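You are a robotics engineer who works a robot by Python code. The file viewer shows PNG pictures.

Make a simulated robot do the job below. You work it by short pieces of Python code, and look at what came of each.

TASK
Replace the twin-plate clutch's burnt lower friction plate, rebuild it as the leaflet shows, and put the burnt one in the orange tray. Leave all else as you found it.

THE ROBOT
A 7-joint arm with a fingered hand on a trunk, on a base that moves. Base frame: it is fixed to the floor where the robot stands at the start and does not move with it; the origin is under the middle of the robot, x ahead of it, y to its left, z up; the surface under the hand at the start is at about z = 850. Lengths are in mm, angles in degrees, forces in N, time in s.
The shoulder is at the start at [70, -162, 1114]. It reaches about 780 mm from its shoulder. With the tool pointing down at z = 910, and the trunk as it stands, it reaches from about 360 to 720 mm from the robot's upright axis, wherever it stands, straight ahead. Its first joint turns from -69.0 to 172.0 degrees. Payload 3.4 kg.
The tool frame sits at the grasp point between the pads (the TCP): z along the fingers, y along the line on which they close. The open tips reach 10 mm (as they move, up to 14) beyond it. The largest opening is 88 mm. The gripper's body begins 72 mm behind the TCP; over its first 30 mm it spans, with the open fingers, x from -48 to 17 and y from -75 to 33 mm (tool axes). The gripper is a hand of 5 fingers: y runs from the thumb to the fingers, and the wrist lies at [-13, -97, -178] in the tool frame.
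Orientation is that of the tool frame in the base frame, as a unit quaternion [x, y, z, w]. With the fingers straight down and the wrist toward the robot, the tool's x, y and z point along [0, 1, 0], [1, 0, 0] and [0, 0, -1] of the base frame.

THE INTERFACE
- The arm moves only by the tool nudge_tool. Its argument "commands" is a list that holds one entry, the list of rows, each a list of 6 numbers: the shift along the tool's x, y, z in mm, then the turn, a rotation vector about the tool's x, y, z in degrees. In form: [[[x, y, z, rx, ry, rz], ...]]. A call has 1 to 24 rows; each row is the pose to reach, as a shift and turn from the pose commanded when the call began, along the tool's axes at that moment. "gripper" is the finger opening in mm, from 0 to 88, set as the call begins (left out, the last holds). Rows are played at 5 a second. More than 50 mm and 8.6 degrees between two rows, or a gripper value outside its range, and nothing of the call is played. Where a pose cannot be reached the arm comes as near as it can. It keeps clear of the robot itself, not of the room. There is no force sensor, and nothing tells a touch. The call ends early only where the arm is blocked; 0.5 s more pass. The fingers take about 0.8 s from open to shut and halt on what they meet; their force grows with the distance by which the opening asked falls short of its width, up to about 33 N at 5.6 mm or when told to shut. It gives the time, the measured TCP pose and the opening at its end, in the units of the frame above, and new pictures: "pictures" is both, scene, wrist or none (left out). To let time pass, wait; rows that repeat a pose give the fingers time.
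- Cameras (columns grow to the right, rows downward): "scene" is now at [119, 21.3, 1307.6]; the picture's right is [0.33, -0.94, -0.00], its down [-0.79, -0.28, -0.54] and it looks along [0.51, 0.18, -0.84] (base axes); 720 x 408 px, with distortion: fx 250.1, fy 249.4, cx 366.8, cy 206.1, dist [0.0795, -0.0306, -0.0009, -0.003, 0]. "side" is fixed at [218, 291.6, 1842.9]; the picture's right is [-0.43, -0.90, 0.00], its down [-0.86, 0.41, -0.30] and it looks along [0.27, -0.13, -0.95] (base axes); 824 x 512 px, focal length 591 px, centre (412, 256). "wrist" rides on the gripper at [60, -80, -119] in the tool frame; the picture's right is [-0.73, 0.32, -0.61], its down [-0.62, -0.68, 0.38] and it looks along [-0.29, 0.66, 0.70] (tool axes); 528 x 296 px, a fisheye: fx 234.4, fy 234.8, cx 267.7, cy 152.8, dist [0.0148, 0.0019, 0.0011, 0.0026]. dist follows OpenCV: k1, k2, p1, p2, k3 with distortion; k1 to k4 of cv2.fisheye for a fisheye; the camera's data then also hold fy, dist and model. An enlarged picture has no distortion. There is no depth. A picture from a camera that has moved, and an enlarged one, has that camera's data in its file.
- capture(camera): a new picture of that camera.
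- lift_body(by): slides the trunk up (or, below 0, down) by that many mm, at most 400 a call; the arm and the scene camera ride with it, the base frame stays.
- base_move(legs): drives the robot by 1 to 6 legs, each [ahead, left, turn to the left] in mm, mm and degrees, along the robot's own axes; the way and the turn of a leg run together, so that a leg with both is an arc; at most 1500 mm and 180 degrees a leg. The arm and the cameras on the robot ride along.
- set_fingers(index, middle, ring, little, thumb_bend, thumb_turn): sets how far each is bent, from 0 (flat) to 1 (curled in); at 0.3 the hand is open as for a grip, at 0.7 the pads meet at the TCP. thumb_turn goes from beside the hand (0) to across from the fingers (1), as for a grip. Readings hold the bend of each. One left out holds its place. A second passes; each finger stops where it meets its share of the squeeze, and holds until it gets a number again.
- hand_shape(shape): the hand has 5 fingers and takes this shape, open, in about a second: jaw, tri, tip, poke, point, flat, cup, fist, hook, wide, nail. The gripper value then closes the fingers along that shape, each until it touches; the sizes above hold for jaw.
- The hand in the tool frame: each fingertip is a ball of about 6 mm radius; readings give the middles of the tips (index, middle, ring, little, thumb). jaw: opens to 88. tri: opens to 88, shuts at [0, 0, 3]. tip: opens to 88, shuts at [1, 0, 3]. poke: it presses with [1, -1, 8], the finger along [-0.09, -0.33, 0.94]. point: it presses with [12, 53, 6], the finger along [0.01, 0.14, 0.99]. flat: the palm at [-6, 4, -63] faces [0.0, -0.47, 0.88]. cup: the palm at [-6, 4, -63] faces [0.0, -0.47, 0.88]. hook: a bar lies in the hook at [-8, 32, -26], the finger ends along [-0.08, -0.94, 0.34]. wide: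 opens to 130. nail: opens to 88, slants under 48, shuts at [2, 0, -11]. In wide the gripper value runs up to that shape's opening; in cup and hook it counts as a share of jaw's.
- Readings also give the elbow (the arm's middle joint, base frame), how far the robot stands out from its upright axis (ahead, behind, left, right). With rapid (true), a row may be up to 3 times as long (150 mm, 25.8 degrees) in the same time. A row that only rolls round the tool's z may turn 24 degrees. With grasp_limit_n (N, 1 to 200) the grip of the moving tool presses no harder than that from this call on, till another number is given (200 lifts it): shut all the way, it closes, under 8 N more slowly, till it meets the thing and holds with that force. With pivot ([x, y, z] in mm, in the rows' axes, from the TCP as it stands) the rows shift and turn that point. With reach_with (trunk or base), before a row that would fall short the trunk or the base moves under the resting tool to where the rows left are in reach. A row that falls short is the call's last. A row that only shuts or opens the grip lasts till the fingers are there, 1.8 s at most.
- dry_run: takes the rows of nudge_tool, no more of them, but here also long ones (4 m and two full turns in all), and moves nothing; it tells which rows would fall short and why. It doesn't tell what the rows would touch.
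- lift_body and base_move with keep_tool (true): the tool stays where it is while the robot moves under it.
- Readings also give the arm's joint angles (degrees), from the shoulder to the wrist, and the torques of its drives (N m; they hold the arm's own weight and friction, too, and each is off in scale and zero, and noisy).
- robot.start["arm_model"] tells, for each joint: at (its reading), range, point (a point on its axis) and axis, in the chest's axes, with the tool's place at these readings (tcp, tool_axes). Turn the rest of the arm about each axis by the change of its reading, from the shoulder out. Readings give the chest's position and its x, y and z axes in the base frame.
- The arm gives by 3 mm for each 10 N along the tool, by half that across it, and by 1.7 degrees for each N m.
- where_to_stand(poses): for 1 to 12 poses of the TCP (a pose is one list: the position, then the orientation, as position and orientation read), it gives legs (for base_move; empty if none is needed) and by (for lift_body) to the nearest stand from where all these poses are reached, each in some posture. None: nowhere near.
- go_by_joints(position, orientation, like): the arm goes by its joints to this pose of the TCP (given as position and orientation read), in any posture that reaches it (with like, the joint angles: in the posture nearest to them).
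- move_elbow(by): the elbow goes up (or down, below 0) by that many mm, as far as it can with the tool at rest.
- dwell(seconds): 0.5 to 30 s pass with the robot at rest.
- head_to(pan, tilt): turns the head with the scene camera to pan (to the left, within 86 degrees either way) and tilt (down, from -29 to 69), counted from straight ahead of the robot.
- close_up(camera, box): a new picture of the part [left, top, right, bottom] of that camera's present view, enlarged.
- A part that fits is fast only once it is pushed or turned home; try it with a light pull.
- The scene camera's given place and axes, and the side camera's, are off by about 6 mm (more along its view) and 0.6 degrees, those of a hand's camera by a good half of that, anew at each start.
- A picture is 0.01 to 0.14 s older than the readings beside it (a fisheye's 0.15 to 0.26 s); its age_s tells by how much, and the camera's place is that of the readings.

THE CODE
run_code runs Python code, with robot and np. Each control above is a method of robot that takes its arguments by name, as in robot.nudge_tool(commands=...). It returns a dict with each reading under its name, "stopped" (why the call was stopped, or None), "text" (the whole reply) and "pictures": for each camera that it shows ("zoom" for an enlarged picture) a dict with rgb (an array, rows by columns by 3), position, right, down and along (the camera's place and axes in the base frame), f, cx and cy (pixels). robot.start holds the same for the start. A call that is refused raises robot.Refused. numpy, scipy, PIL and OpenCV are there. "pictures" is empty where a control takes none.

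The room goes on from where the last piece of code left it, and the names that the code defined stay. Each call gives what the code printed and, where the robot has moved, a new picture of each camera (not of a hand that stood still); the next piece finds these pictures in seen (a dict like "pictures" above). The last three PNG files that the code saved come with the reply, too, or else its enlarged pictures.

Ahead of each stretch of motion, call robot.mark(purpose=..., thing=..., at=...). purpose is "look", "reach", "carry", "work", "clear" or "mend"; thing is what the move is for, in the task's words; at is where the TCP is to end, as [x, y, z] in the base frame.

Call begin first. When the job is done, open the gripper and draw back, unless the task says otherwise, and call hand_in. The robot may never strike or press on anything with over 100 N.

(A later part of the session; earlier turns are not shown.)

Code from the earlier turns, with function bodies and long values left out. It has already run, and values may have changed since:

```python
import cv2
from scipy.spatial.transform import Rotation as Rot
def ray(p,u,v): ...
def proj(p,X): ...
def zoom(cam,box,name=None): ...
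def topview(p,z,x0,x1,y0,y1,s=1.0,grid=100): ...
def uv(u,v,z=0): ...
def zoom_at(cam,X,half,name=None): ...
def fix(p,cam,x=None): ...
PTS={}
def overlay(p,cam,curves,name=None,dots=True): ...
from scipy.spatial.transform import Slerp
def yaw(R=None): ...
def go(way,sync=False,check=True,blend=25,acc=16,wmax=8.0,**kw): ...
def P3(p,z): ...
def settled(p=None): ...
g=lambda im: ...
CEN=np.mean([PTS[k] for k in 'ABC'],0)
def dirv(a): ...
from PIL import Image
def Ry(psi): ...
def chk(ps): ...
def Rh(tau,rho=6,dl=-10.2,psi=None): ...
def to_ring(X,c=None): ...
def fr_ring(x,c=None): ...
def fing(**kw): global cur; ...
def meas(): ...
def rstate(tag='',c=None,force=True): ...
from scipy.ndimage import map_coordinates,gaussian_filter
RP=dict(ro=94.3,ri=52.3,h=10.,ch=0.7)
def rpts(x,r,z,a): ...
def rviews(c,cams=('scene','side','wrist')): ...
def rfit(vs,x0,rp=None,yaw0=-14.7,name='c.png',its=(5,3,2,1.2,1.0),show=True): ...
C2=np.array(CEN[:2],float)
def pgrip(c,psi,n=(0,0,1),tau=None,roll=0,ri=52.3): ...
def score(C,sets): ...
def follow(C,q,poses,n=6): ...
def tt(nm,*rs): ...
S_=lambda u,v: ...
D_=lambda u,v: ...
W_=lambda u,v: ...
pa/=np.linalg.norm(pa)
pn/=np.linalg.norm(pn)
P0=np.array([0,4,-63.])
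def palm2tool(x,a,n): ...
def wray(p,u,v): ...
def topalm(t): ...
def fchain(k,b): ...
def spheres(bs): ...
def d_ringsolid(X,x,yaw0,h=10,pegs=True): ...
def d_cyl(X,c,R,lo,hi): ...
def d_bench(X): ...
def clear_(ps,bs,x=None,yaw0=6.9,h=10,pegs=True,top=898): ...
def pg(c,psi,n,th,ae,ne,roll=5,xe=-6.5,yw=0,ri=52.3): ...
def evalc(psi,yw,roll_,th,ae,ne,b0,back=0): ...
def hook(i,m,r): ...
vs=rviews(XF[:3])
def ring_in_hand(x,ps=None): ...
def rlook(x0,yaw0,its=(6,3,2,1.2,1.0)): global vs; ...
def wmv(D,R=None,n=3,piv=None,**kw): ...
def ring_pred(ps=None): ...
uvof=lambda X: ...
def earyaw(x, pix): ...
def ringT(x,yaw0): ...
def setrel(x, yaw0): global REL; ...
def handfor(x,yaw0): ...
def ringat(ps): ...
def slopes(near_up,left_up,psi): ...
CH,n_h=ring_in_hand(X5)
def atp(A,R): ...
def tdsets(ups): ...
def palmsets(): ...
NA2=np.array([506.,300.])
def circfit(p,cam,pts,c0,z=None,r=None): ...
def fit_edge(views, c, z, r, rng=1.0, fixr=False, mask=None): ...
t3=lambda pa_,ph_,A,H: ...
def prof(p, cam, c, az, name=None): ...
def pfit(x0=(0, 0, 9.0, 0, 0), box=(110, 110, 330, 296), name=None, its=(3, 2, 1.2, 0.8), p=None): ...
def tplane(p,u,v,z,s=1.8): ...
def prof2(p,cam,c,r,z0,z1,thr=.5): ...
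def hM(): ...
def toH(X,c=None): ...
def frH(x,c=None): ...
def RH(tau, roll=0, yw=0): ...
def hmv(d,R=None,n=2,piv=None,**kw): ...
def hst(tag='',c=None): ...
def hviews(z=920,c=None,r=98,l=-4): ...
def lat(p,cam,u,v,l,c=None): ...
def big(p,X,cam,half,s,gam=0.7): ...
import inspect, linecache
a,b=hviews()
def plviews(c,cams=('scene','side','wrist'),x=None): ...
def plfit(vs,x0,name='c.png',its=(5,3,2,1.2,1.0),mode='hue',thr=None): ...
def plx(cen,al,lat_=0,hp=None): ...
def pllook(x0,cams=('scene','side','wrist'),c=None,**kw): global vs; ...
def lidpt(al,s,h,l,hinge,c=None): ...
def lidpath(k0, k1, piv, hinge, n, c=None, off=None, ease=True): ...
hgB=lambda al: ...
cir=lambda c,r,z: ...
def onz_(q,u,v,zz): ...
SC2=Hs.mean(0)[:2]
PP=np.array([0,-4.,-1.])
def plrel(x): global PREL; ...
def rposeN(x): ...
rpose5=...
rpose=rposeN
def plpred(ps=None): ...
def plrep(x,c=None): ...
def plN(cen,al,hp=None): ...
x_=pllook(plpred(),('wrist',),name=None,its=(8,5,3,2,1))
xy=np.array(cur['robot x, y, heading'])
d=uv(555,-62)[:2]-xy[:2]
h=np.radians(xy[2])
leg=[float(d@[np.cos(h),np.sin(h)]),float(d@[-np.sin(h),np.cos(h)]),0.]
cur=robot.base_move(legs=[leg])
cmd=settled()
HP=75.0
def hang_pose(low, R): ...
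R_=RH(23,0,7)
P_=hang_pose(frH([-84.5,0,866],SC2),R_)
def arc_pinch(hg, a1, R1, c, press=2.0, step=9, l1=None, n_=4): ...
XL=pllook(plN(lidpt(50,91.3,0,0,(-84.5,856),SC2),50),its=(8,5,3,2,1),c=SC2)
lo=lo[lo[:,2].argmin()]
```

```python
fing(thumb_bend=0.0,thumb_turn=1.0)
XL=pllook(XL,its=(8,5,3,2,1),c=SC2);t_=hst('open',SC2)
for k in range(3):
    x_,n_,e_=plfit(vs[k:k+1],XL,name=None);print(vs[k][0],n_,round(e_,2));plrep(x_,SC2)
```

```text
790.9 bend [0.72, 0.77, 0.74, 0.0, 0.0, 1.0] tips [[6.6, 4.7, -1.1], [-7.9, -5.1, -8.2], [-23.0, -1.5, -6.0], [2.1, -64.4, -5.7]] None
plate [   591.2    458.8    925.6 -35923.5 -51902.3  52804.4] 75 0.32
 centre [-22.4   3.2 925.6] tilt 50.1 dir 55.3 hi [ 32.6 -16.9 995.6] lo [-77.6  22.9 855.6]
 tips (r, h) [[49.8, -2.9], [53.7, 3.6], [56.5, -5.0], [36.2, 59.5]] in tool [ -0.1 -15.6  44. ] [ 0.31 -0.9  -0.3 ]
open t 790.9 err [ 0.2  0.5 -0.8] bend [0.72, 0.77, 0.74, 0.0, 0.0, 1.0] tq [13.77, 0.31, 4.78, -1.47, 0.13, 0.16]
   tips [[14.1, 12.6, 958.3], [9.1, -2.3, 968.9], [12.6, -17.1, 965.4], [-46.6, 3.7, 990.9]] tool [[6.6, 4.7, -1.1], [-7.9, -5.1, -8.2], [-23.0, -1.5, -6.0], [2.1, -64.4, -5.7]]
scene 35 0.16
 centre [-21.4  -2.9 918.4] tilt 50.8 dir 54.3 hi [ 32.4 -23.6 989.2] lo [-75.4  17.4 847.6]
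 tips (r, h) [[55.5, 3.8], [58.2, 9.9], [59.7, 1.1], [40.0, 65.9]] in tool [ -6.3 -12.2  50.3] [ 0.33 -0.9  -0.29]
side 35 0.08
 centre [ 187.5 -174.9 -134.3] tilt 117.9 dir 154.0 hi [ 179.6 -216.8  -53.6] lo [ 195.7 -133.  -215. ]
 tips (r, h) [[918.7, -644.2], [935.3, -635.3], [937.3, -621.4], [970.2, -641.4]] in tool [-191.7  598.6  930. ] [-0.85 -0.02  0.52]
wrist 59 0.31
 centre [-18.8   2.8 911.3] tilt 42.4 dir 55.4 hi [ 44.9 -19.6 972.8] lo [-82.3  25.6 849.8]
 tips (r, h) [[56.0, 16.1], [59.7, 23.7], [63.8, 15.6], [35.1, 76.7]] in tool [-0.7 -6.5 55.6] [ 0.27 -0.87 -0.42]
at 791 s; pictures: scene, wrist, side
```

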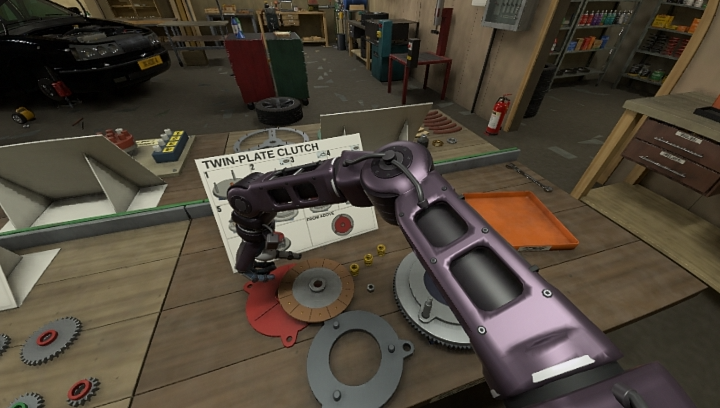

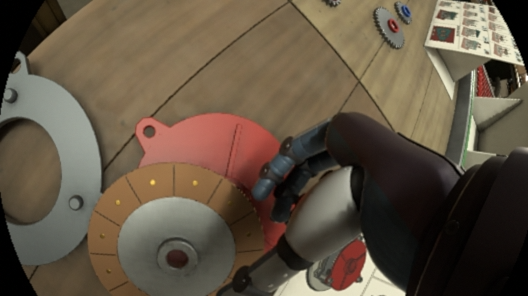

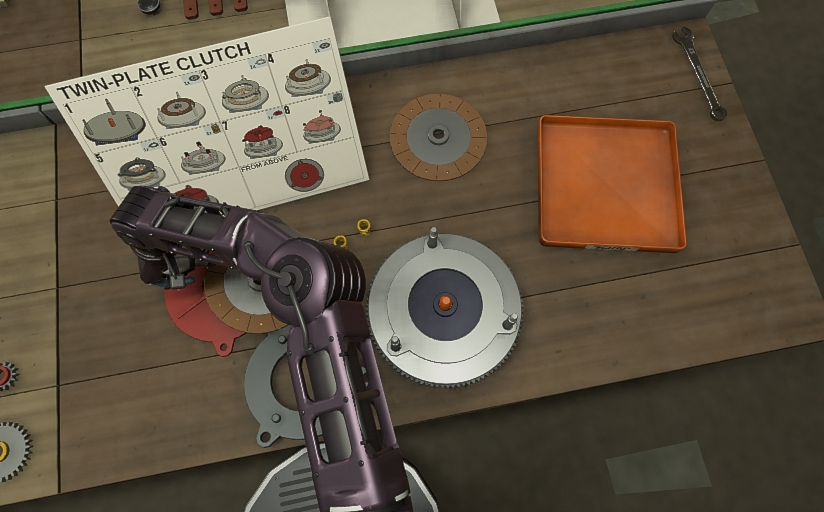

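```python
z2=zoom('scene',[240,235,400,345]);Image.fromarray(g(z2['rgb'])).save('a.png')
z3=zoom('wrist',[60,120,330,296]);Image.fromarray(g(z3['rgb'])).save('b.png')
q2=fix(z2,'scene');sc=robot.capture(camera='scene')['pictures']['scene']
c0=onz_(fix(sc,'scene'),317,287,874);print(c0)
XL=pllook(plN(c0-[0,0,10],8),its=(12,8,5,3,2,1),c=SC2)
```

```text
[571.74 414.27 874.  ]
plate [ 573.9  411.9  868.8   17.8 -268.  1673.3] 825 0.2
 centre [-72.2   7.7 868.8] tilt 9.1 dir 93.8 hi [ 13.2  36.5 883.3] lo [-157.5  -21.4  854.3]
 tips (r, h) [[99.1, 75.2], [95.6, 87.1], [100.5, 83.9], [43.7, 116.9]] in tool [  8.2 -37.3 116. ] [-0.04 -0.55 -0.84]
at 791 s; pictures: a.png, b.png
```

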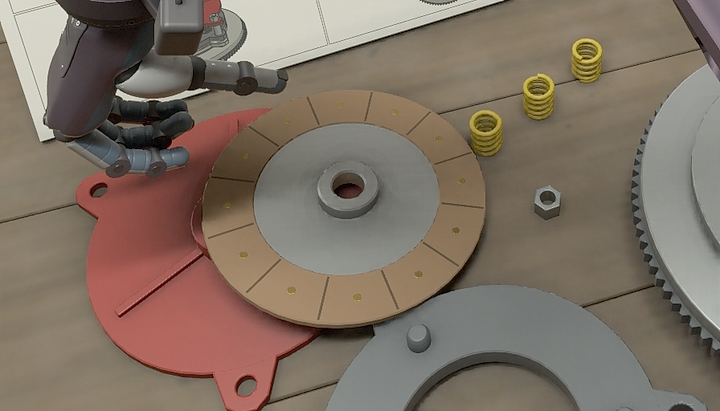

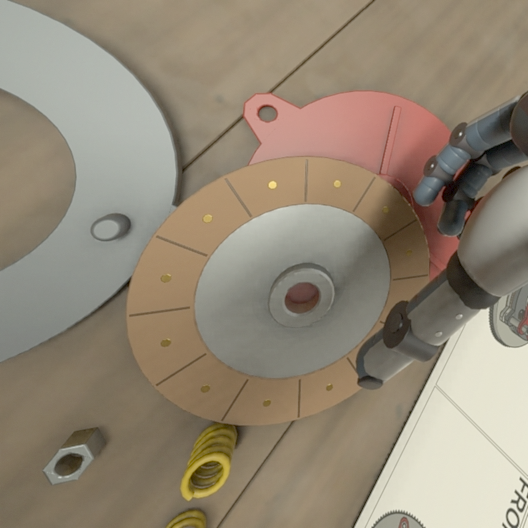

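```python
XU=XL.copy()
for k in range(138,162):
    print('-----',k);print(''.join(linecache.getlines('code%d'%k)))
```

```text
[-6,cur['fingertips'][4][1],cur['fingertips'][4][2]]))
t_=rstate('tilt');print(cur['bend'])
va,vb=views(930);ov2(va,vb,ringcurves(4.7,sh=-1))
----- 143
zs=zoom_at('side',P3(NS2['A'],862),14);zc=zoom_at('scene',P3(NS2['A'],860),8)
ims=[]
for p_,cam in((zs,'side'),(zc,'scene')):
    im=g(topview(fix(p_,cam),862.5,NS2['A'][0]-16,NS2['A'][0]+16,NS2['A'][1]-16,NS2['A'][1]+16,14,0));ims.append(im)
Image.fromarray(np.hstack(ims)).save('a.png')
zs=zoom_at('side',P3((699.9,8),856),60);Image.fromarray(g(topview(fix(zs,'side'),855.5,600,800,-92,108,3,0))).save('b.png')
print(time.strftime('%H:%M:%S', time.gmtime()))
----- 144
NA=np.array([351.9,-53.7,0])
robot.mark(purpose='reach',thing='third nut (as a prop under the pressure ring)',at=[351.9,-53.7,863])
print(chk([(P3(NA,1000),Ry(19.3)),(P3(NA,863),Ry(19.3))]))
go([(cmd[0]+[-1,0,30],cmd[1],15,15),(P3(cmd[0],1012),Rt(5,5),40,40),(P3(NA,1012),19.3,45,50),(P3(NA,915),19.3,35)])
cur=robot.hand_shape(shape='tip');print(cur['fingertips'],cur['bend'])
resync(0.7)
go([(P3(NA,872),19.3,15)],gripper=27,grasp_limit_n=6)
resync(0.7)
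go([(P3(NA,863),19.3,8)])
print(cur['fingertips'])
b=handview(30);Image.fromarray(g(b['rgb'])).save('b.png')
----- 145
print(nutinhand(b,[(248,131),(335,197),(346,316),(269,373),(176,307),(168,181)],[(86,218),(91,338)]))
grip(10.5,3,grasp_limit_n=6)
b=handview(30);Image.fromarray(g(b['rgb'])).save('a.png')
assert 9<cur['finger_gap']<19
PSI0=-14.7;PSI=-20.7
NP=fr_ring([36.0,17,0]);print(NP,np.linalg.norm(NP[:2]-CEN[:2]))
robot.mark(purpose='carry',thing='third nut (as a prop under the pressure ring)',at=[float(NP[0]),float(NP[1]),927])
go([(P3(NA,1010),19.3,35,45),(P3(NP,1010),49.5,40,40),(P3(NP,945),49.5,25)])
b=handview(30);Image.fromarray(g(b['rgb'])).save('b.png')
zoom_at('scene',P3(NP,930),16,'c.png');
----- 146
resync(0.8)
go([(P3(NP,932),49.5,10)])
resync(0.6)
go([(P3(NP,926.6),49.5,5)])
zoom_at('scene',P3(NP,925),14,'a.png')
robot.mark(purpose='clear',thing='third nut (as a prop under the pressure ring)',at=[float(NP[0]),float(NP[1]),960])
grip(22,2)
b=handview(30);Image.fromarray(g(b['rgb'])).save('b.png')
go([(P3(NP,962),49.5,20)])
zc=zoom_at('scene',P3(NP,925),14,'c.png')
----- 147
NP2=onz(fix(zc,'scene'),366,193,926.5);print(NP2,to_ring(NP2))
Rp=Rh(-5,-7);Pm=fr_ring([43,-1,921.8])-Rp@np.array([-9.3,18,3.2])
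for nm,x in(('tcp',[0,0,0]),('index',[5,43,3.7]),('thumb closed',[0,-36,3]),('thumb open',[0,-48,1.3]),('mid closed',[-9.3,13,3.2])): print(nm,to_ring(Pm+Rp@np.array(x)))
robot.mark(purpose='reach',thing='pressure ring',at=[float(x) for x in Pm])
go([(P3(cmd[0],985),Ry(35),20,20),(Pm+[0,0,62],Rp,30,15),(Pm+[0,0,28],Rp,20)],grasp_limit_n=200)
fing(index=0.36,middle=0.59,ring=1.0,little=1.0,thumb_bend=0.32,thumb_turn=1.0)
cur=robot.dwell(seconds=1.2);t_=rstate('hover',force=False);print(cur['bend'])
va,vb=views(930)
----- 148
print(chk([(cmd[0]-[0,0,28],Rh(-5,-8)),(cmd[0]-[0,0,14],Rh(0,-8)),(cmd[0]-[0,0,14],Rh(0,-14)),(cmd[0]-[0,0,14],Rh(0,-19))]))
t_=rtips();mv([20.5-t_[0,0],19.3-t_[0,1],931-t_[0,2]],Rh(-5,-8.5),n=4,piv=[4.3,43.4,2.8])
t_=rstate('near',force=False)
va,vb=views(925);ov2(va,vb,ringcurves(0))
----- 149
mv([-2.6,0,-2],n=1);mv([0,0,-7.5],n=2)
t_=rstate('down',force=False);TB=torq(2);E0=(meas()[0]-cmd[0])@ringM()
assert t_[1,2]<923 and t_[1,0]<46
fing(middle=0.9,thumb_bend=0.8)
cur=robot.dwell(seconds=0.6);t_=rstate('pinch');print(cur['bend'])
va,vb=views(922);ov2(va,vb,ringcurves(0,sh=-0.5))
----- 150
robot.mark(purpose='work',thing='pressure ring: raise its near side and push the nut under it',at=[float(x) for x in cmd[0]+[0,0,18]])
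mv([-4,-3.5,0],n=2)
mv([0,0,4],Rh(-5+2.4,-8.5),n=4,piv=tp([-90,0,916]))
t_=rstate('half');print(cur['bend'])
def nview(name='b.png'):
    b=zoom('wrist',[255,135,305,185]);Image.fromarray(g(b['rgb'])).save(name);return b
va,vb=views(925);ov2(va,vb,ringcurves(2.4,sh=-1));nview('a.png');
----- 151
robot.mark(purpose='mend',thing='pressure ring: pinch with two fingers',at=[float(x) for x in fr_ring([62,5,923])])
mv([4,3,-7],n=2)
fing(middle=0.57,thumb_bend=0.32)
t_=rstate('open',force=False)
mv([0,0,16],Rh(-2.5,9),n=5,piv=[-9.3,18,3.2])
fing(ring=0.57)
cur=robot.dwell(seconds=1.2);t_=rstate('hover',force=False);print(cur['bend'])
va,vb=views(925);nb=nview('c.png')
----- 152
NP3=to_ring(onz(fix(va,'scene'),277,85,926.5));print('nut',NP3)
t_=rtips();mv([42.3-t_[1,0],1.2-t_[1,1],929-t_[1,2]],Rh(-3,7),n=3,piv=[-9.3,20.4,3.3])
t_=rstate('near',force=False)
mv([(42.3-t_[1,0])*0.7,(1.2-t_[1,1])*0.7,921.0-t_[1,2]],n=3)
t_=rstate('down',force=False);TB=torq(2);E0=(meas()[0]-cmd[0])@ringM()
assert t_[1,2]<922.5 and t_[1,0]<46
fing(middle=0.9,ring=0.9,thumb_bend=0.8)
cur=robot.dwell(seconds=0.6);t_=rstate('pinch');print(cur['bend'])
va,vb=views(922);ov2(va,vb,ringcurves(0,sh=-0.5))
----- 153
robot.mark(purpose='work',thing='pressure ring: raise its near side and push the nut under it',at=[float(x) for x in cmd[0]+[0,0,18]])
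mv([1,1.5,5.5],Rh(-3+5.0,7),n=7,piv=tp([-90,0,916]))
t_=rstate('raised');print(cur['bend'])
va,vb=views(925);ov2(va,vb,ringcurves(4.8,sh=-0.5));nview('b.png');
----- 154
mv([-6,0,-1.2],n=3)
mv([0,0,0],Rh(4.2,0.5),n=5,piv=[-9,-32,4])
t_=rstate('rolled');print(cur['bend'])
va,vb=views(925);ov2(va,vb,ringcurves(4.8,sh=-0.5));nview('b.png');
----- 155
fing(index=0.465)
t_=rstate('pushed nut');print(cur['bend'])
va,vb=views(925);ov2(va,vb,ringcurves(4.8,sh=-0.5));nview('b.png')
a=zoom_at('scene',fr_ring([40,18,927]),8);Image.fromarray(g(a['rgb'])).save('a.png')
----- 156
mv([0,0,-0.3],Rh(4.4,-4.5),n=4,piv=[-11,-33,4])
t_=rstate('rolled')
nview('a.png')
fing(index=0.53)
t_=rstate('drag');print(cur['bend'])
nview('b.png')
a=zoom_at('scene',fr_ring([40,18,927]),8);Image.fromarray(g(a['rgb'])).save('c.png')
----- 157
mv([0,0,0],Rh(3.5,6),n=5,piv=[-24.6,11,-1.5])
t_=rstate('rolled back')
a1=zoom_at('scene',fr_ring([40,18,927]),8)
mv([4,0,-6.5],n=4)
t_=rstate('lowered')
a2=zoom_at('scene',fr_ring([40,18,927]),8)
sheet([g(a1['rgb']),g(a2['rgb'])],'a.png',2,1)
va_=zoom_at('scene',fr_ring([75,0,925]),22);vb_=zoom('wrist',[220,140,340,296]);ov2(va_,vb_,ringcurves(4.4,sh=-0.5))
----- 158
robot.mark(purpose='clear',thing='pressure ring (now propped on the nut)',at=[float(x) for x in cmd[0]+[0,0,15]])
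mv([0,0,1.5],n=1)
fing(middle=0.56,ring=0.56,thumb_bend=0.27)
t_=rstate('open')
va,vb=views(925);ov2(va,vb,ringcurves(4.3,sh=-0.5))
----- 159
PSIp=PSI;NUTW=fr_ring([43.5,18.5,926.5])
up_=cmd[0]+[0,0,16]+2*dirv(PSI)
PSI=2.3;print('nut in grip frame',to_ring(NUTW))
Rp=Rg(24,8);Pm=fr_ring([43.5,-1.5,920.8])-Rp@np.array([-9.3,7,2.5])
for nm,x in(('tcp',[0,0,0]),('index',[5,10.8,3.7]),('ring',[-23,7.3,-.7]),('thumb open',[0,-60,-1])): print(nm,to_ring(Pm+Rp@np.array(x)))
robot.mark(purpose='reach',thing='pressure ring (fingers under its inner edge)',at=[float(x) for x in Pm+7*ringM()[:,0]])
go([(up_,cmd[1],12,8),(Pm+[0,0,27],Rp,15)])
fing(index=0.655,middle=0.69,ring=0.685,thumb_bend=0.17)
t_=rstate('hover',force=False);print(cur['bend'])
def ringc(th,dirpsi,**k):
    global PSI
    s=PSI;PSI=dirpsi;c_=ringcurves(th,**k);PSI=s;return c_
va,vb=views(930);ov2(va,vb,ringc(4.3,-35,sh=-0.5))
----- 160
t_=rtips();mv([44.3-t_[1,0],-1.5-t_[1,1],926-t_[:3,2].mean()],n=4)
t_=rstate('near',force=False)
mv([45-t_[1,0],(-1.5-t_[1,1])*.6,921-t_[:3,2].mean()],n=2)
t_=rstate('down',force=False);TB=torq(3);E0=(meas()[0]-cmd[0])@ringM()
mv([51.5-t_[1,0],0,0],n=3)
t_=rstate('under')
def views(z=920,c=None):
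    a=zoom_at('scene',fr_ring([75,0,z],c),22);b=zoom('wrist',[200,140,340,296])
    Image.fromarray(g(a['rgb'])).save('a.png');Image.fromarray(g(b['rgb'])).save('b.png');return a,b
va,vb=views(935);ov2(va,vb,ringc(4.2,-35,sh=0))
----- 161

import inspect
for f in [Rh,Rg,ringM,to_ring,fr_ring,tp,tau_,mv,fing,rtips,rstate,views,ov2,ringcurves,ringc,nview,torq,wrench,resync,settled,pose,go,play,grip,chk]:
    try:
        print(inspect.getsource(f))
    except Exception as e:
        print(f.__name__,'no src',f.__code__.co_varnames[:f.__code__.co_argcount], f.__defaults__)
at 791 s; pictures: none, as the robot has not moved
```

```python
xy=np.array(cur['robot x, y, heading']);d=uv(404,-192)[:2]-xy[:2];h=np.radians(xy[2]);leg=[float(d@[np.cos(h),np.sin(h)]),float(d@[-np.sin(h),np.cos(h)]),0.]
robot.mark(purpose='reach',thing='third nut (as a prop under the intermediate ring)',at=[float(NA2[0]),float(NA2[1]),863.])
tgt=np.array([640.,470,1000]);print(chk([(tgt,Ry(10))]))
ok=go([(cmd[0]+[5,0,25],RH(20,0,-5),15,15),(tgt,Ry(10),30)])
cur=robot.hand_shape(shape='tip')
cur=robot.base_move(legs=[leg]);print(cur['stopped'],cur['robot x, y, heading'],cur['time']);cmd=settled();print(cmd[0],yaw(cmd[1]),cur['fingertips'])
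zs=zoom_at('side',P3(NA2,862),14);zc=zoom_at('scene',P3(NA2,860),8)
Image.fromarray(np.hstack([g(topview(fix(p_,cam),862.5,NA2[0]-16,NA2[0]+16,NA2[1]-16,NA2[1]+16,14,0)) for p_,cam in((zs,'side'),(zc,'scene'))])).save('a.png')
RP0=dict(RP);RP['h']=8.5;print(RP,NA2)
vs=rviews(P3(C2,903.5),('scene','side'));XI,n_,e_=rfit(vs,[*C2[:2],903.5,0,0],yaw0=-14.7,its=(3,2,1.2,1));print(XI,n_,e_)
```

```text
ok
t 793.7 tcp [ 639.35  468.66 1000.87] yaw 10.0 tilt [-0.09  0.22] err [-0.65 -1.34  0.87] (end [ 1.2 -1.6 -0.6] ) gap 55.2 q [106.6, 13.8, -121.2, 90.7, 69.1, -42.4, 68.6] tq [13.86, 0.27, 5.14, -1.71, -0.26, 0.08, 0.02]
None [-89.9, 434.1, -13.5] 796.9
[474.06 350.23 999.22] 10.352712988148596 [[-0.1, 49.6, 1.9], [-7.6, -3.2, -39.3], [-20.2, -6.4, -45.5], [-30.6, -7.0, -51.4], [-0.1, -49.8, 1.5]]
{'ro': 94.3, 'ri': 52.3, 'h': 8.5, 'ch': 0.7} [506. 300.]
[394.08 150.62 902.61  -0.32   0.23] 402 0.18907667024311786
at 797 s; pictures: scene, wrist, side, a.png, c.png
```

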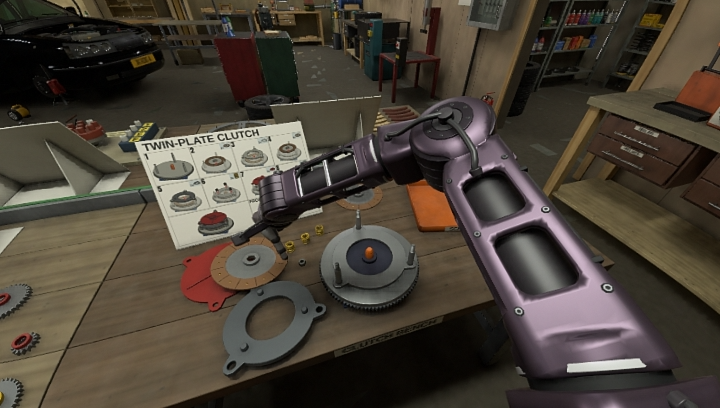

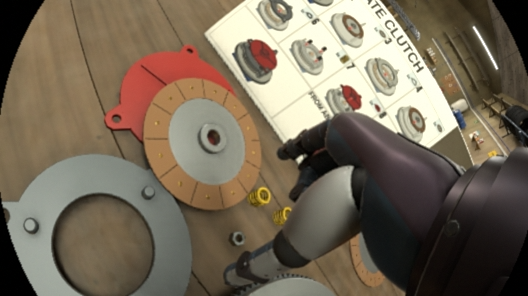

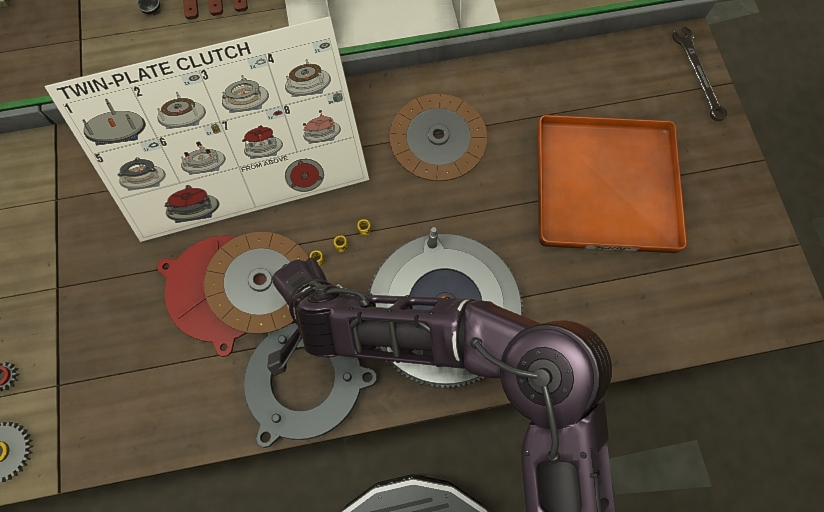

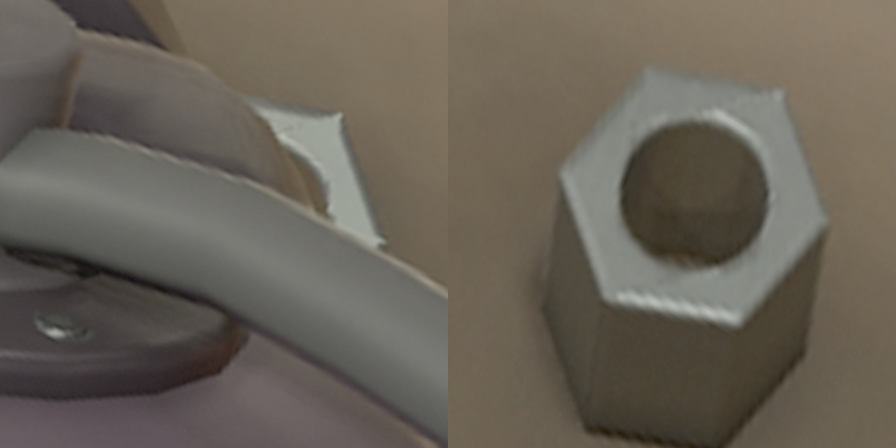

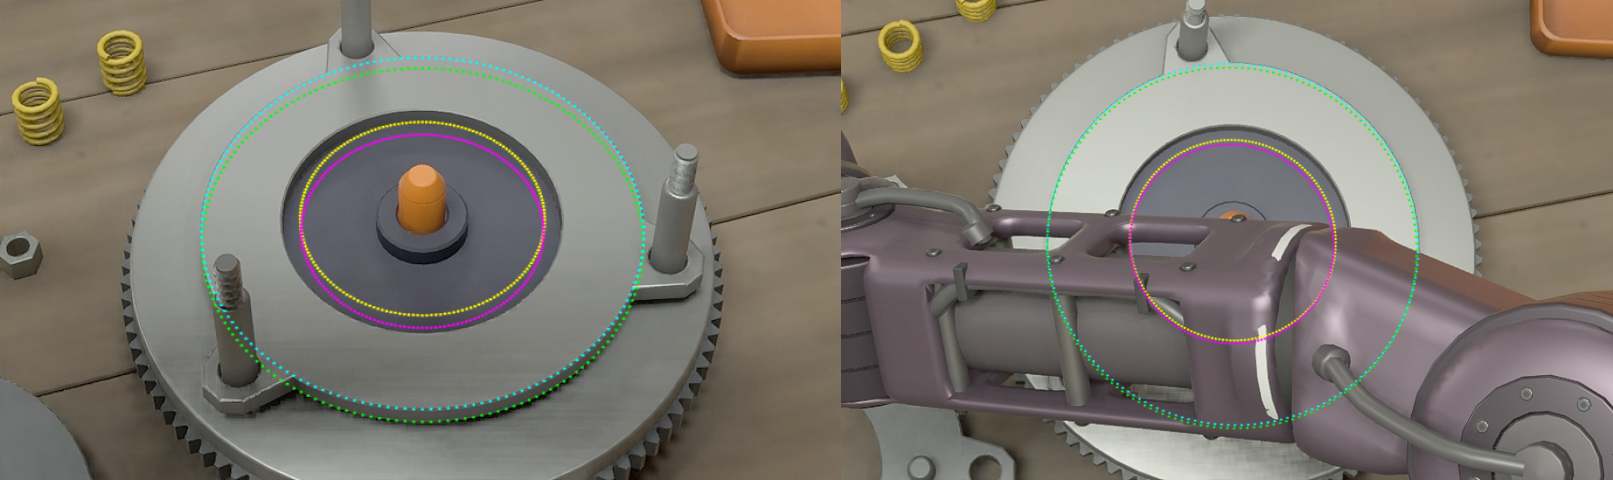

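```python
z1=zoom_at('scene',P3(C2,908),30);Image.fromarray(g(z1['rgb'])).save('a.png')
z2=zoom_at('side',P3(C2,908),45)
def radprof(p,cam,z,r0,r1,angs,c=C2):
    q=fix(p,cam);rs=np.arange(r0,r1,.1);L=p['rgb'].astype(float).mean(2);out=[]
    for a in angs:
        pr=0
        for da in(-2,-1,0,1,2):
            u=proj(q,P3(c,z)+rs[:,None]*dirv(a+da));pr=pr+map_coordinates(L,[u[:,1],u[:,0]],order=1)
        gr=np.abs(np.gradient(gaussian_filter(pr,1.5)));out.append(round(float(rs[gr.argmax()]),1))
    return out
print('scene',radprof(z1,'scene',911.5,54,66,range(0,360,30)));print('side',radprof(z2,'side',911.5,54,66,range(0,360,30)))
z3=zoom_at('scene',P3(C2+60*dirv(-25)[:2],906),6);Image.fromarray(big(z3,P3(C2+60*dirv(-25)[:2],906),'scene',150,800,.6)).save('b.png')
z4=zoom_at('scene',P3(np.array(PTS['C'])[:2],912),8);Image.fromarray(big(z4,P3(np.array(PTS['C'])[:2],912),'scene',150,800,.8)).save('c.png')
```

```text
scene [59.2, 61.2, 61.7, 61.8, 61.6, 61.2, 60.6, 60.2, 58.7, 58.1, 57.9, 58.4]
side [60.4, 60.8, 56.5, 56.7, 55.0, 55.1, 62.7, 65.1, 56.7, 60.1, 60.0, 60.2]
at 797 s; pictures: a.png, b.png, c.png
```

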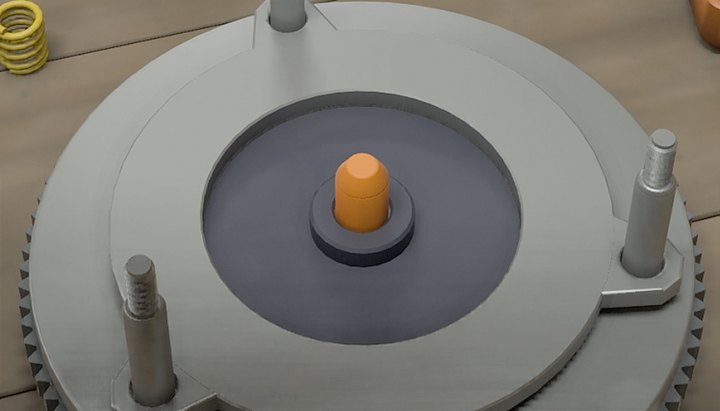

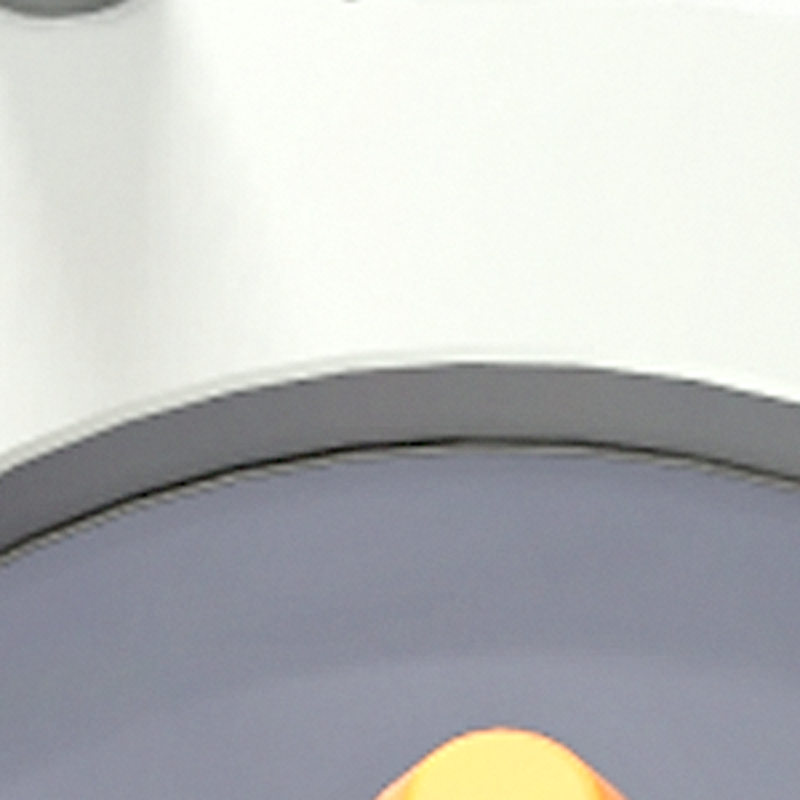

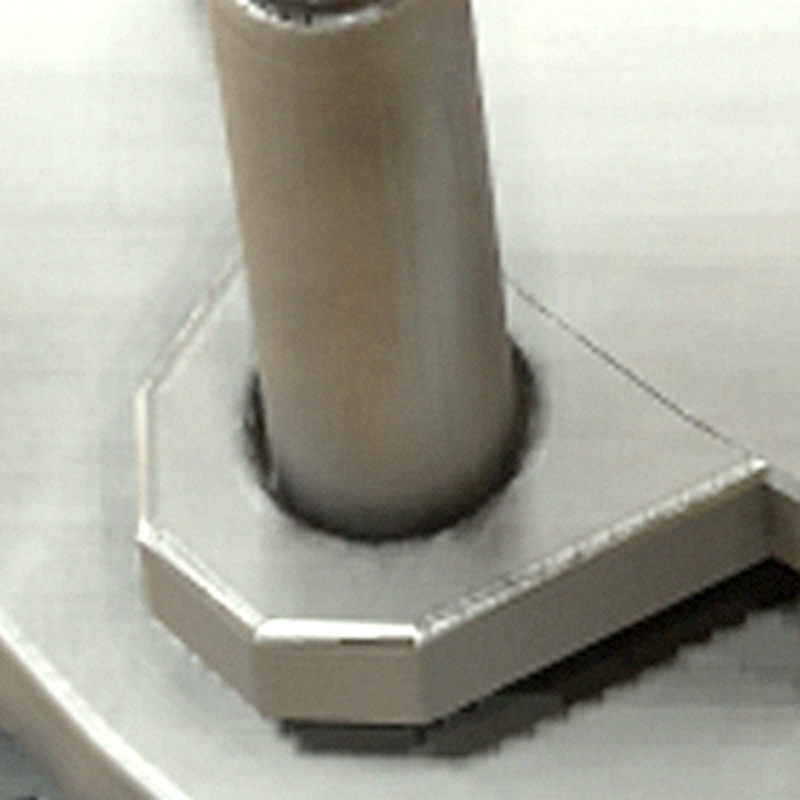

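```python
npal=np.array([n_h[0],n_h@pa,n_h@pn]);cp=np.array([CH[0],(CH-P0)@pa,(CH-P0)@pn]);print('theta',np.degrees(np.arctan2(npal[1],-npal[2])),'roll',np.degrees(np.arcsin(npal[0])),cp)
Rr=Rot.align_vectors([npal],[[0,0,1]])[0].as_matrix();t=np.linspace(0,2*np.pi,1440)
for r,zz,nm in((52.3,0,'edge'),(94.5,10,'rim')):
    E=cp+np.c_[r*np.cos(t),r*np.sin(t),np.full(len(t),zz)]@Rr.T;m=E[:,1]<cp[1];print(nm,[E[m][np.abs(E[m,0]-x0).argmin()].round(1).tolist() for x0 in(30,20,6,-6.5,-21,-35)])
pm,Rm=meas()
def handov(p,cam,ps):
    T_=lambda X:ps[0]+np.array(X)@ps[1].T
    cur_=[T_([palm2tool(x,a,0) for a in range(-100,21,10)]) for x in(15,-40)]+[T_([palm2tool(15,-60,n) for n in range(-50,31,10)])]
    return overlay(dict(p,rgb=g(p['rgb'])),cam,cur_)
X_=pm+Rm@palm2tool(-10,-50,-10)
z1=zoom_at('scene',X_,55);z2_=zoom_at('side',X_,75)
Image.fromarray(handov(z1,'scene',(pm,Rm))).save('a.png');Image.fromarray(handov(z2_,'side',(pm,Rm))).save('b.png')
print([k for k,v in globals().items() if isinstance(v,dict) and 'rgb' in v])
```

```text
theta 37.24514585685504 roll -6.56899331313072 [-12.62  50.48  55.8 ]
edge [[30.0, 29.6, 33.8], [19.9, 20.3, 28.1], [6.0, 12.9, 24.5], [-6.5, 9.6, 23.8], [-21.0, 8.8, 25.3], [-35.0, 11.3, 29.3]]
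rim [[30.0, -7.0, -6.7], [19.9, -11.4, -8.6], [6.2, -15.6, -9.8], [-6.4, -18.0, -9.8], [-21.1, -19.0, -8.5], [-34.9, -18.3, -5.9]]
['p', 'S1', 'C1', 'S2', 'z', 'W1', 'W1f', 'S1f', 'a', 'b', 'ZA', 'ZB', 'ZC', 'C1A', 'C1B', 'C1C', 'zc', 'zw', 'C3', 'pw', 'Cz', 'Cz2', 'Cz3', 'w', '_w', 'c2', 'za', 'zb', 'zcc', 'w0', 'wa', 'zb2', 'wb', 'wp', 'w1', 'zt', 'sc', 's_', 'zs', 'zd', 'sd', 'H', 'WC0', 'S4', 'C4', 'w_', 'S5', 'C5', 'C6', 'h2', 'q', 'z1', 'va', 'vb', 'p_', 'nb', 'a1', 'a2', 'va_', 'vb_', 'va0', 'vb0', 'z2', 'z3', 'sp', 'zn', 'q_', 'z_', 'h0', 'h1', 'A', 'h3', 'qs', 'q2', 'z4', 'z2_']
at 797 s; pictures: a.png, b.png
```

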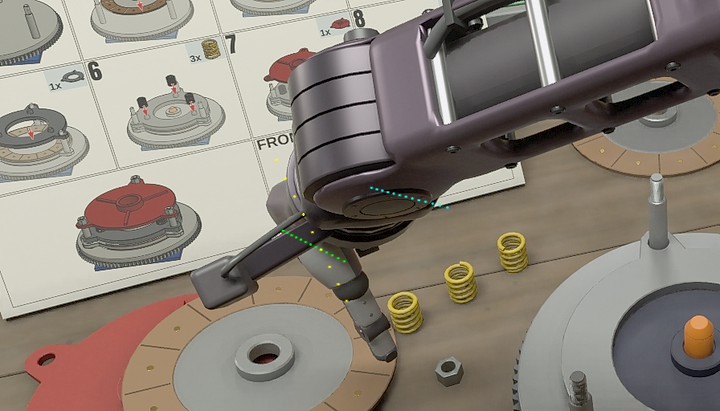

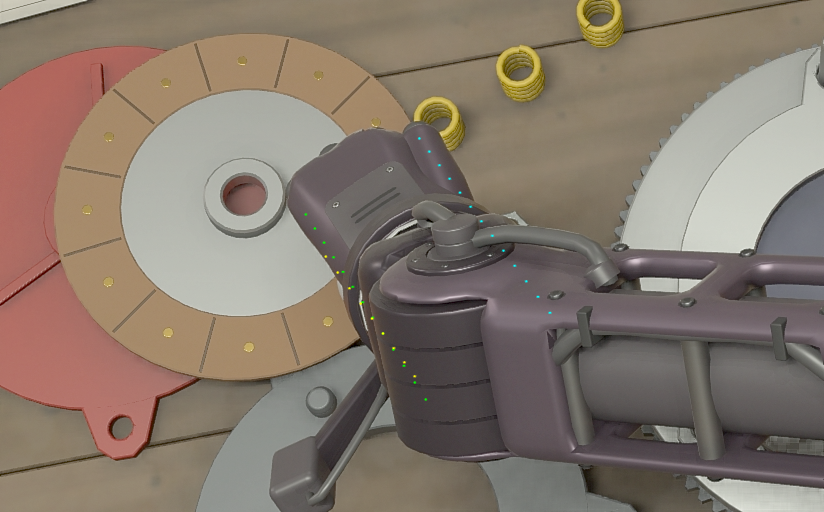

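```python
out=[]
for k in list(range(163,165))+list(range(168,181))+list(range(184,225)):
    s=''.join(linecache.getlines('code%d'%k))
    L=[l for l in s.split('\n') if any(w in l for w in('mv(','fing(','hold(','go(','grip(','def ','#','Rg(','play(')) and 'robot.mark' not in l]
    pur=[l.split("'")[1] for l in s.split('\n') if 'robot.mark' in l]
    if L: out.append('%d %s: '%(k,pur)+' || '.join(l.strip()[:170] for l in L))
print('\n'.join(out))
```

```text
163 ['reach']: fing(index=0.9,middle=0.9,ring=0.9,thumb_bend=0.72)
164 ['carry']: def wide(z=925,c=None,half=135,name='a.png'): || mv([0,0,3],Rg(19,8),4,FP)
168 ['mend']: mv([0,0,-6],Rg(26.5,8),5,FP) || fing(index=0.9,middle=0.9,ring=0.9,thumb_bend=0.72)
169 []: def poseat(x,R,P): return (fr_ring(x)-R@np.array(P,float),R) || print(ta,chk([poseat([60,-1,920],Rg(ta,8),FP2)])) || print(z,chk([poseat([56,-1,z],Rg(27,8),FP2)]))
170 ['mend']: fing(index=0.71,middle=0.725,ring=0.725,thumb_bend=0.2) || mv([0,0,-9],Rg(26.5,8),4,FP2)
171 []: fing(middle=0.69)
172 ['reach']: mv([7,0,4],Rg(28,8),4,FP2)
173 []: fing(middle=0.73) || mv([2,0,4],Rg(29,8),3,FP2)
174 []: mv([-1.5,1,-1],Rg(38,8),5,EP) || def thpath(ys=(-50,-46,-42,-38,-34,-30)):
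175 []: fing(middle=0.712) || mv([-7.5,0,-1],Rg(36.5,8),4,EP)
176 []: mv([1,0,0],Rg(34.5,8),2,EP) || fing(index=0.75,middle=0.735,ring=0.755,thumb_bend=0.53)
177 ['carry']: fing(index=0.75,middle=0.74,ring=0.755,thumb_bend=0.47) || mv([2,0,2],Rg(29.5,8),4,EP)
178 []: fing(index=0.775,middle=0.765,ring=0.785,thumb_bend=0.53) || mv([0.5,0,3],Rg(26.5,8),3,EP)
180 []: fing(index=0.80,middle=0.79,ring=0.80,thumb_bend=0.60) || mv([0.5,0,6],Rg(25,8),4,EP)
184 ['mend']: mv([-0.5,0,-7],Rg(28.5,8),4,EP) || fing(index=0.765,middle=0.755,ring=0.77,thumb_bend=0.48) || mv([-1.5,0,-3],Rg(34,8),4,EP) || fing(index=0.735,middle=0.725,ring=0.74,thumb_bend=0.36) || mv([0,0,0],Rw(0,0,12.5),5,CP)
186 []: fing(index=0.705,middle=0.715,ring=0.72) || def edge_(x,lat,r=94.5,z=10,rp=None):
187 []: fing(index=0.718) || mv([4,1.5,0],Rw(1,0,0),3,CP)
188 []: mv([-2.5,-1.5,-1],Rw(0,3,-2),3,CP) || fing(index=0.745,middle=0.728,ring=0.735)
190 []: mv([-4,0,-2],Rw(-5,0,0),4,CP) || fing(index=0.73,middle=0.725,ring=0.725)
191 ['reach']: mv([5.5,0,0.5],None,3,CP) || fing(middle=0.738,ring=0.745)
192 []: mv([-3,0.5,-0.5],Rw(7,0,0),5,np.array([-9,11,-7.]))
193 []: mv([-4.5,0,0],Rw(2,0,0),3,np.array([-9,11,-7.]))
194 []: mv([3.5,0,0],Rw(-3.5,0,0),3,np.array([-9,11,-7.])) || fing(index=0.715,middle=0.712,ring=0.725)
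195 []: mv([0,0,1],Rw(2,0,0),2,np.array([-9,11,-7.])) || fing(index=0.74,middle=0.745,ring=0.75,thumb_bend=0.48)
196 []: fing(index=0.715,middle=0.722,ring=0.735,thumb_bend=0.485)
197 []: def ovr(name='c.png'):
198 []: fing(thumb_bend=0.50) || mv([1,0,1.5],Rw(-3.5,0,0),3,EP)
199 ['carry']: fing(index=0.75,middle=0.765,ring=0.78,thumb_bend=0.55) || mv([1,-2,2.5],Rw(-4,0,0),3,EP)
200 ['mend']: fing(index=0.718,middle=0.725,ring=0.74,thumb_bend=0.48) || mv([-1.5,0,-3],Rw(7.5,0,0),5,EP) || fing(thumb_bend=0.555)
201 []: fing(index=0.73,middle=0.725,ring=0.74,thumb_bend=0.39)
202 []: fing(thumb_bend=0.41,thumb_turn=0.985)
203 []: fing(thumb_bend=0.545,thumb_turn=0.99)
204 ['carry']: def hold(i,m,r,t,u=0.995): fing(index=i,middle=m,ring=r,little=1.0,thumb_bend=t,thumb_turn=u) || hold(.745,.745,.76,.61)
205 []: mv([0.5,0,0.5],Rw(3.5,0,0),3,np.array([-9,5,-2.]))
206 []: mv([1.5,0,2],Rw(-8,0,0),5,EP)
207 []: hold(.745,.775,.80,.63) || mv([1,0,4],Rw(-2,-3.5,0),4,EP)
208 ['mend']: mv([-2.5,-0.5,-6],Rw(10,0,0),6,EP)
209 []: mv([1,0,-2.5],Rw(0.5,0,0),2,EP) || hold(.745,.75,.76,.62,0.99)
210 ['carry']: def look(dx=None,e=True): || mv([1.5,0,2],Rw(-8.5,0,0),5,EP)
211 []: mv([1,0,4.5],Rw(-3.5,0,0),3,EP)
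212 ['mend']: mv([-1,0,-5.5],Rw(4,0,0),4,EP) || hold(.705,.708,.715,.34,1.0)
213 []: mv([-7,1,0.5],Rw(2,0,-2),4,CP) || def thpath(ys=(-46,-42,-38,-34,-30,-26),x=0.5):
214 []: mv([0,0,3.5],None,2)
215 ['reach']: mv([3.5,0,-2],None,2) || hold(.75,.75,.76,.62,1.0)
216 ['carry']: mv([1,-2,4],Rw(-6,-2.5,0),4,EP)
217 []: mv([0,0,4],Rw(0,-6,0),4,np.array([-8,8,-5.]))
218 []: mv([0,0.5,2],Rw(-1,-4.5,0),3,np.array([-8,8,-5.]))
219 ['carry']: mv([0,0,8],Rw(-1.8,-2,0),4,GP)
220 []: mv([0,-0.5,16],Rw(-0.5,1.4,0),5,GP)
221 []: mv([0,0,41],Rw(0.8,1.0,0),8,GP) || def ringoutline(c,yaw0,z):
222 ['carry']: def sst(s): s=min(max(s,0),1);return s*s*(3-2*s) || def carry(D,R1,n,fx,fz,fr,piv=GP,up=0): || play(ps,cmd)
at 797 s; pictures: none, as the robot has not moved
```

```python
pA=(np.array([448.4,225.7,910.7]),Rot.from_quat([0.378,0.922,-0.079,-0.026]).as_matrix())
qa=fix(a,'scene');print(a['rgb'].shape,a['f'])
def onx(q,ps,u,v,x):
    o,d=ray(q,u,v);o=(o-ps[0])@ps[1];d=d@ps[1];t=(x-o[0])/d[0];return (o+t*d).round(1),round(q['f']/t,2)
print('view dir in tool',((pA[0]-qa['position'])@pA[1]/np.linalg.norm(pA[0]-qa['position'])).round(2))
for nm,u,v,x in(('base',350,75,2),('meta mid',420,140,2),('mcp',518,200,1.5),('ip hub',630,308,8.5),('ring ball',388,222,-21),('ring dip',295,213,-14.5),('ring pip',205,135,-16)): print(nm,onx(qa,pA,u,v,x))
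gy,gz=np.meshgrid(np.arange(-70,41,10),np.arange(-70,11,10));G_=np.c_[np.full(gy.size,1.5),gy.ravel(),gz.ravel()]
im=overlay(dict(a,rgb=g(a['rgb'])),'scene',[pA[0]+G_@pA[1].T])
for y_,z__ in((0,0),(-30,-40),(-50,-20),(0,-60),(-60,0),(30,-50)):
    u,v=proj(qa,pA[0]+pA[1]@np.array([1.5,y_,z__]))[0];cv2.putText(im,'%d,%d'%(y_,z__),(int(u)+3,int(v)-3),0,.4,(255,255,0),1)
Image.fromarray(im).resize((1440,822),Image.BICUBIC).save('a.png')
wz=zoom('wrist',[200,100,400,296]);Image.fromarray(g(wz['rgb'])).save('b.png');print(cur['fingertips'],cur['bend'])
```

```text
(411, 720, 3) 3838.9
view dir in tool [-0.58  0.38  0.72]
base (array([  2. , -16.5, -67. ]), np.float64(6.18))
meta mid (array([  2. , -24.9, -52.5]), np.float64(6.12))
mcp (array([  1.5, -38.4, -38.7]), np.float64(6.07))
ip hub (array([  8.5, -56. , -21.9]), np.float64(6.05))
ring ball (array([-21. ,   0.1,  -5.1]), np.float64(5.61))
ring dip (array([-14.5,  13.2, -13.6]), np.float64(5.65))
ring pip (array([-16. ,  25.8, -30.8]), np.float64(5.7))
[[-0.1, 49.6, 1.9], [-7.6, -3.2, -39.3], [-20.2, -6.4, -45.5], [-30.6, -7.0, -51.4], [-0.1, -49.8, 1.5]] [0.3, 0.93, 0.95, 0.96, 0.35, 0.97]
at 797 s; pictures: a.png, b.png
```

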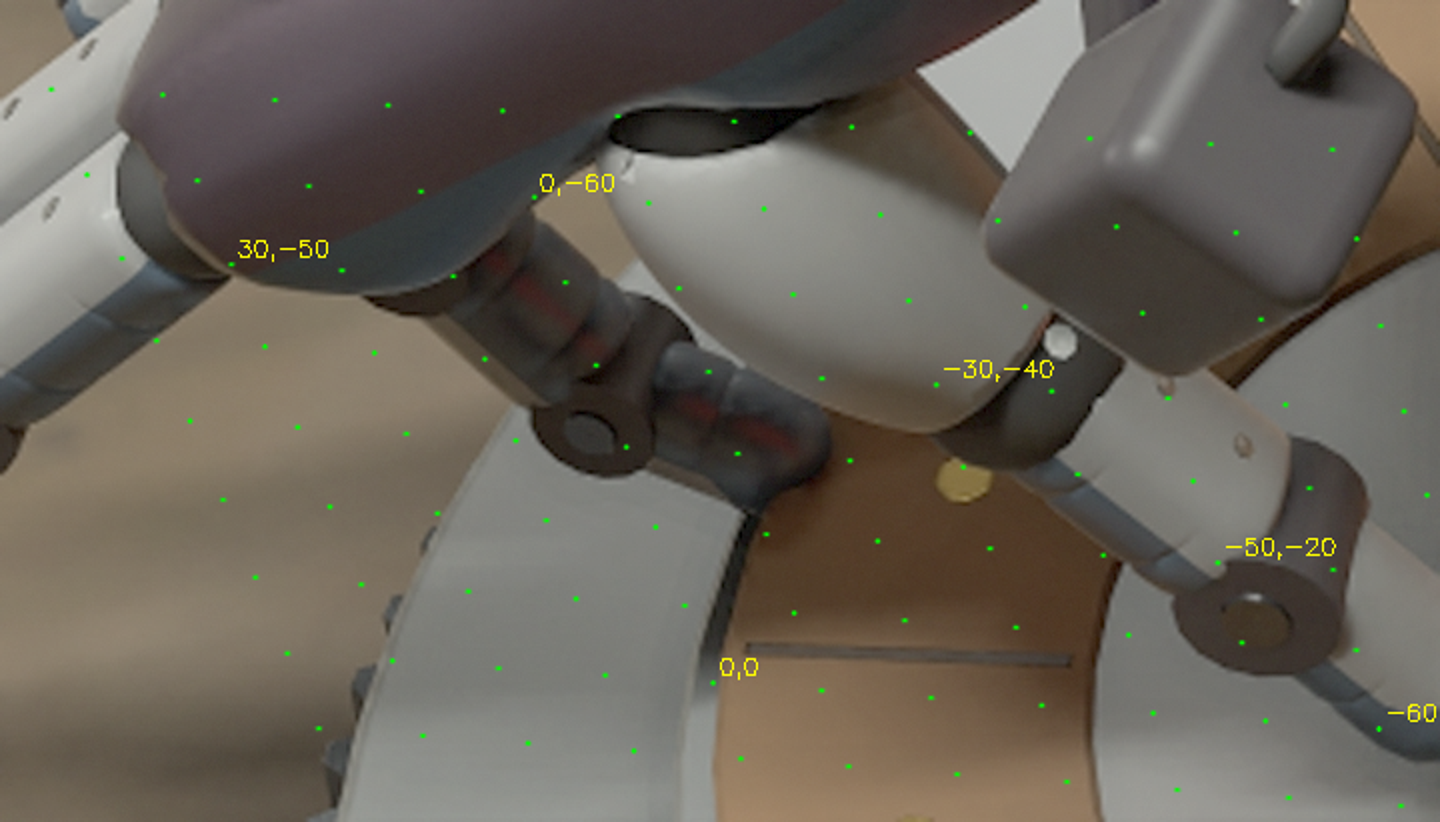

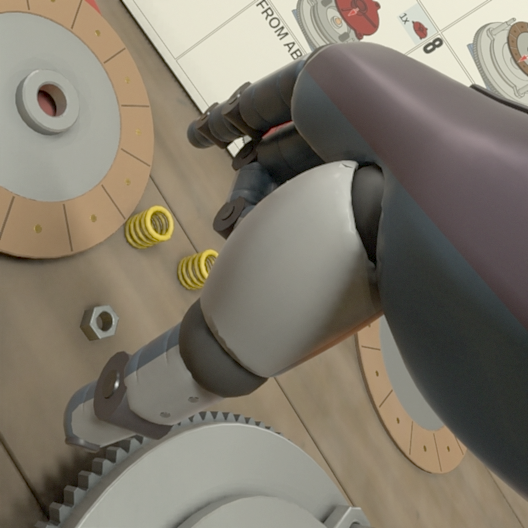

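```python
print(CEN);CEN=np.array([C2[0],C2[1],0.]);PSI=-8.0;RP.update(ri=60.0,h=8.0)
Rp=Rh(-3,7);MT=np.array([-9.3,15,3.3]);Pm=fr_ring([49.5,0,908.5])-Rp@MT
for nm,x in(('index',[5,18.8,3.7]),('ring',[-23,14,-.3]),('thumb open',[0,-43,1.5]),('thumb shut',[0,-35.7,2]),('little',[-38,55,-20])): print(nm,to_ring(Pm+Rp@np.array(x)).round(1))
print(chk([(Pm+[0,0,95],Rp),(Pm,Rp),(Pm+[0,0,8],Rh(12,7)),(Pm-[0,0,8],Rh(0,3)),(Pm+[0,0,90],Rh(-12,3))]))
robot.mark(purpose='reach',thing='intermediate ring',at=[float(x) for x in Pm])
fing(index=0.58,middle=0.62,ring=0.625,little=0.2,thumb_bend=0.365,thumb_turn=1.0)
ok=go([(Pm+[10,10,100],Rp,35,35),(Pm+[0,0,20],Rp,18)],grasp_limit_n=200)
t_=rstate('hover',force=False);print(cur['bend'],cur['fingertips'][3])
def iviews(z=915,out=75):
    a=zoom_at('scene',fr_ring([out,0,z]),20);b=zoom('wrist',[200,130,340,270]);return a,b
def icurves(x):
    a=np.linspace(0,2*np.pi,240);return [rpts(x,95,0,a),rpts(x,94.3,7.3,a),rpts(x,60,8,a),rpts(x,60,0,a)]
def ishow(x,z=915):
    a,b=iviews(z);Image.fromarray(overlay(dict(a,rgb=g(a['rgb'])),'scene',icurves(x))).save('a.png');Image.fromarray(overlay(dict(b,rgb=g(b['rgb'])),'wrist',icurves(x))).resize((800,800),Image.BICUBIC).save('b.png');return a,b
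XI=np.array([*C2[:2],903.5,0,0]);va,vb=ishow(XI)
vs=rviews(XI[:3]);x_,n_,e_=rfit(vs,XI,yaw0=-14.7,its=(3,2,1.2,1));print(x_,n_,e_)
for k in range(3): print(vs[k][0],rfit(vs[k:k+1],XI,yaw0=-14.7,its=(3,2,1.2,1),show=False))
```

```text
[394.14 149.73 976.72]
index [ 48.4  14.7 910. ]
ring [ 48.2 -14.  910.5]
thumb open [108.2  -1.3 907.1]
thumb shut [101.    0.  907.1]
little [  6.2 -23.8 931.3]
ok
798.1 bend [0.56, 0.76, 0.77, 0.74, 0.37, 0.99] tips [[5.6, 21.0, 4.8], [-9.2, 5.3, -12.0], [-22.3, 3.2, -16.3], [0.1, -44.7, 2.1]] None
t 801.8 tcp [330.83 163.1  934.01] yaw 2.4 tilt [3.8  6.35] err [ 1.3  -1.82  2.31] (end [ 0.47 -1.92 -0.  ] ) gap 50.1 q [96.2, 61.2, -122.2, 122.2, 36.1, -39.6, 75.3] tq [9.58, -2.1, 5.2, 0.24, -0.14, 0.25, -0.05]
hover t801.8 tau/rho/dl [ -2.9   6.8 -10.5] err [-1.1 -1.7  1.2]
   tips [[np.float64(45.2), np.float64(14.2), np.float64(930.2)], [np.float64(48.8), np.float64(-0.8), np.float64(929.7)], [np.float64(46.3), np.float64(-15.6), np.float64(932.0)], [np.float64(109.0), np.float64(-3.9), np.float64(928.2)]] tool [[5.6, 21.0, 4.8], [-8.4, 14.7, 3.3], [-23.0, 14.7, -0.6], [-0.3, -45.0, 1.4]]
[0.56, 0.62, 0.62, 0.22, 0.37, 0.98] [-39.3, 54.9, -20.3]
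[394.24 150.39 902.19  -0.5   -0.16] 1015 0.1633124488823061
scene (array([390.61, 152.5 , 907.51,  -1.26,   0.26]), 359, 0.13323643159448129)
side (array([394.44, 150.21, 900.99,   0.03,  -0.66]), 401, 0.10424693308524746)
wrist (array([393.02, 148.73, 903.44,  -0.59,  -0.29]), 276, 0.16465758591116778)
at 802 s; pictures: scene, wrist, side, a.png, b.png
```

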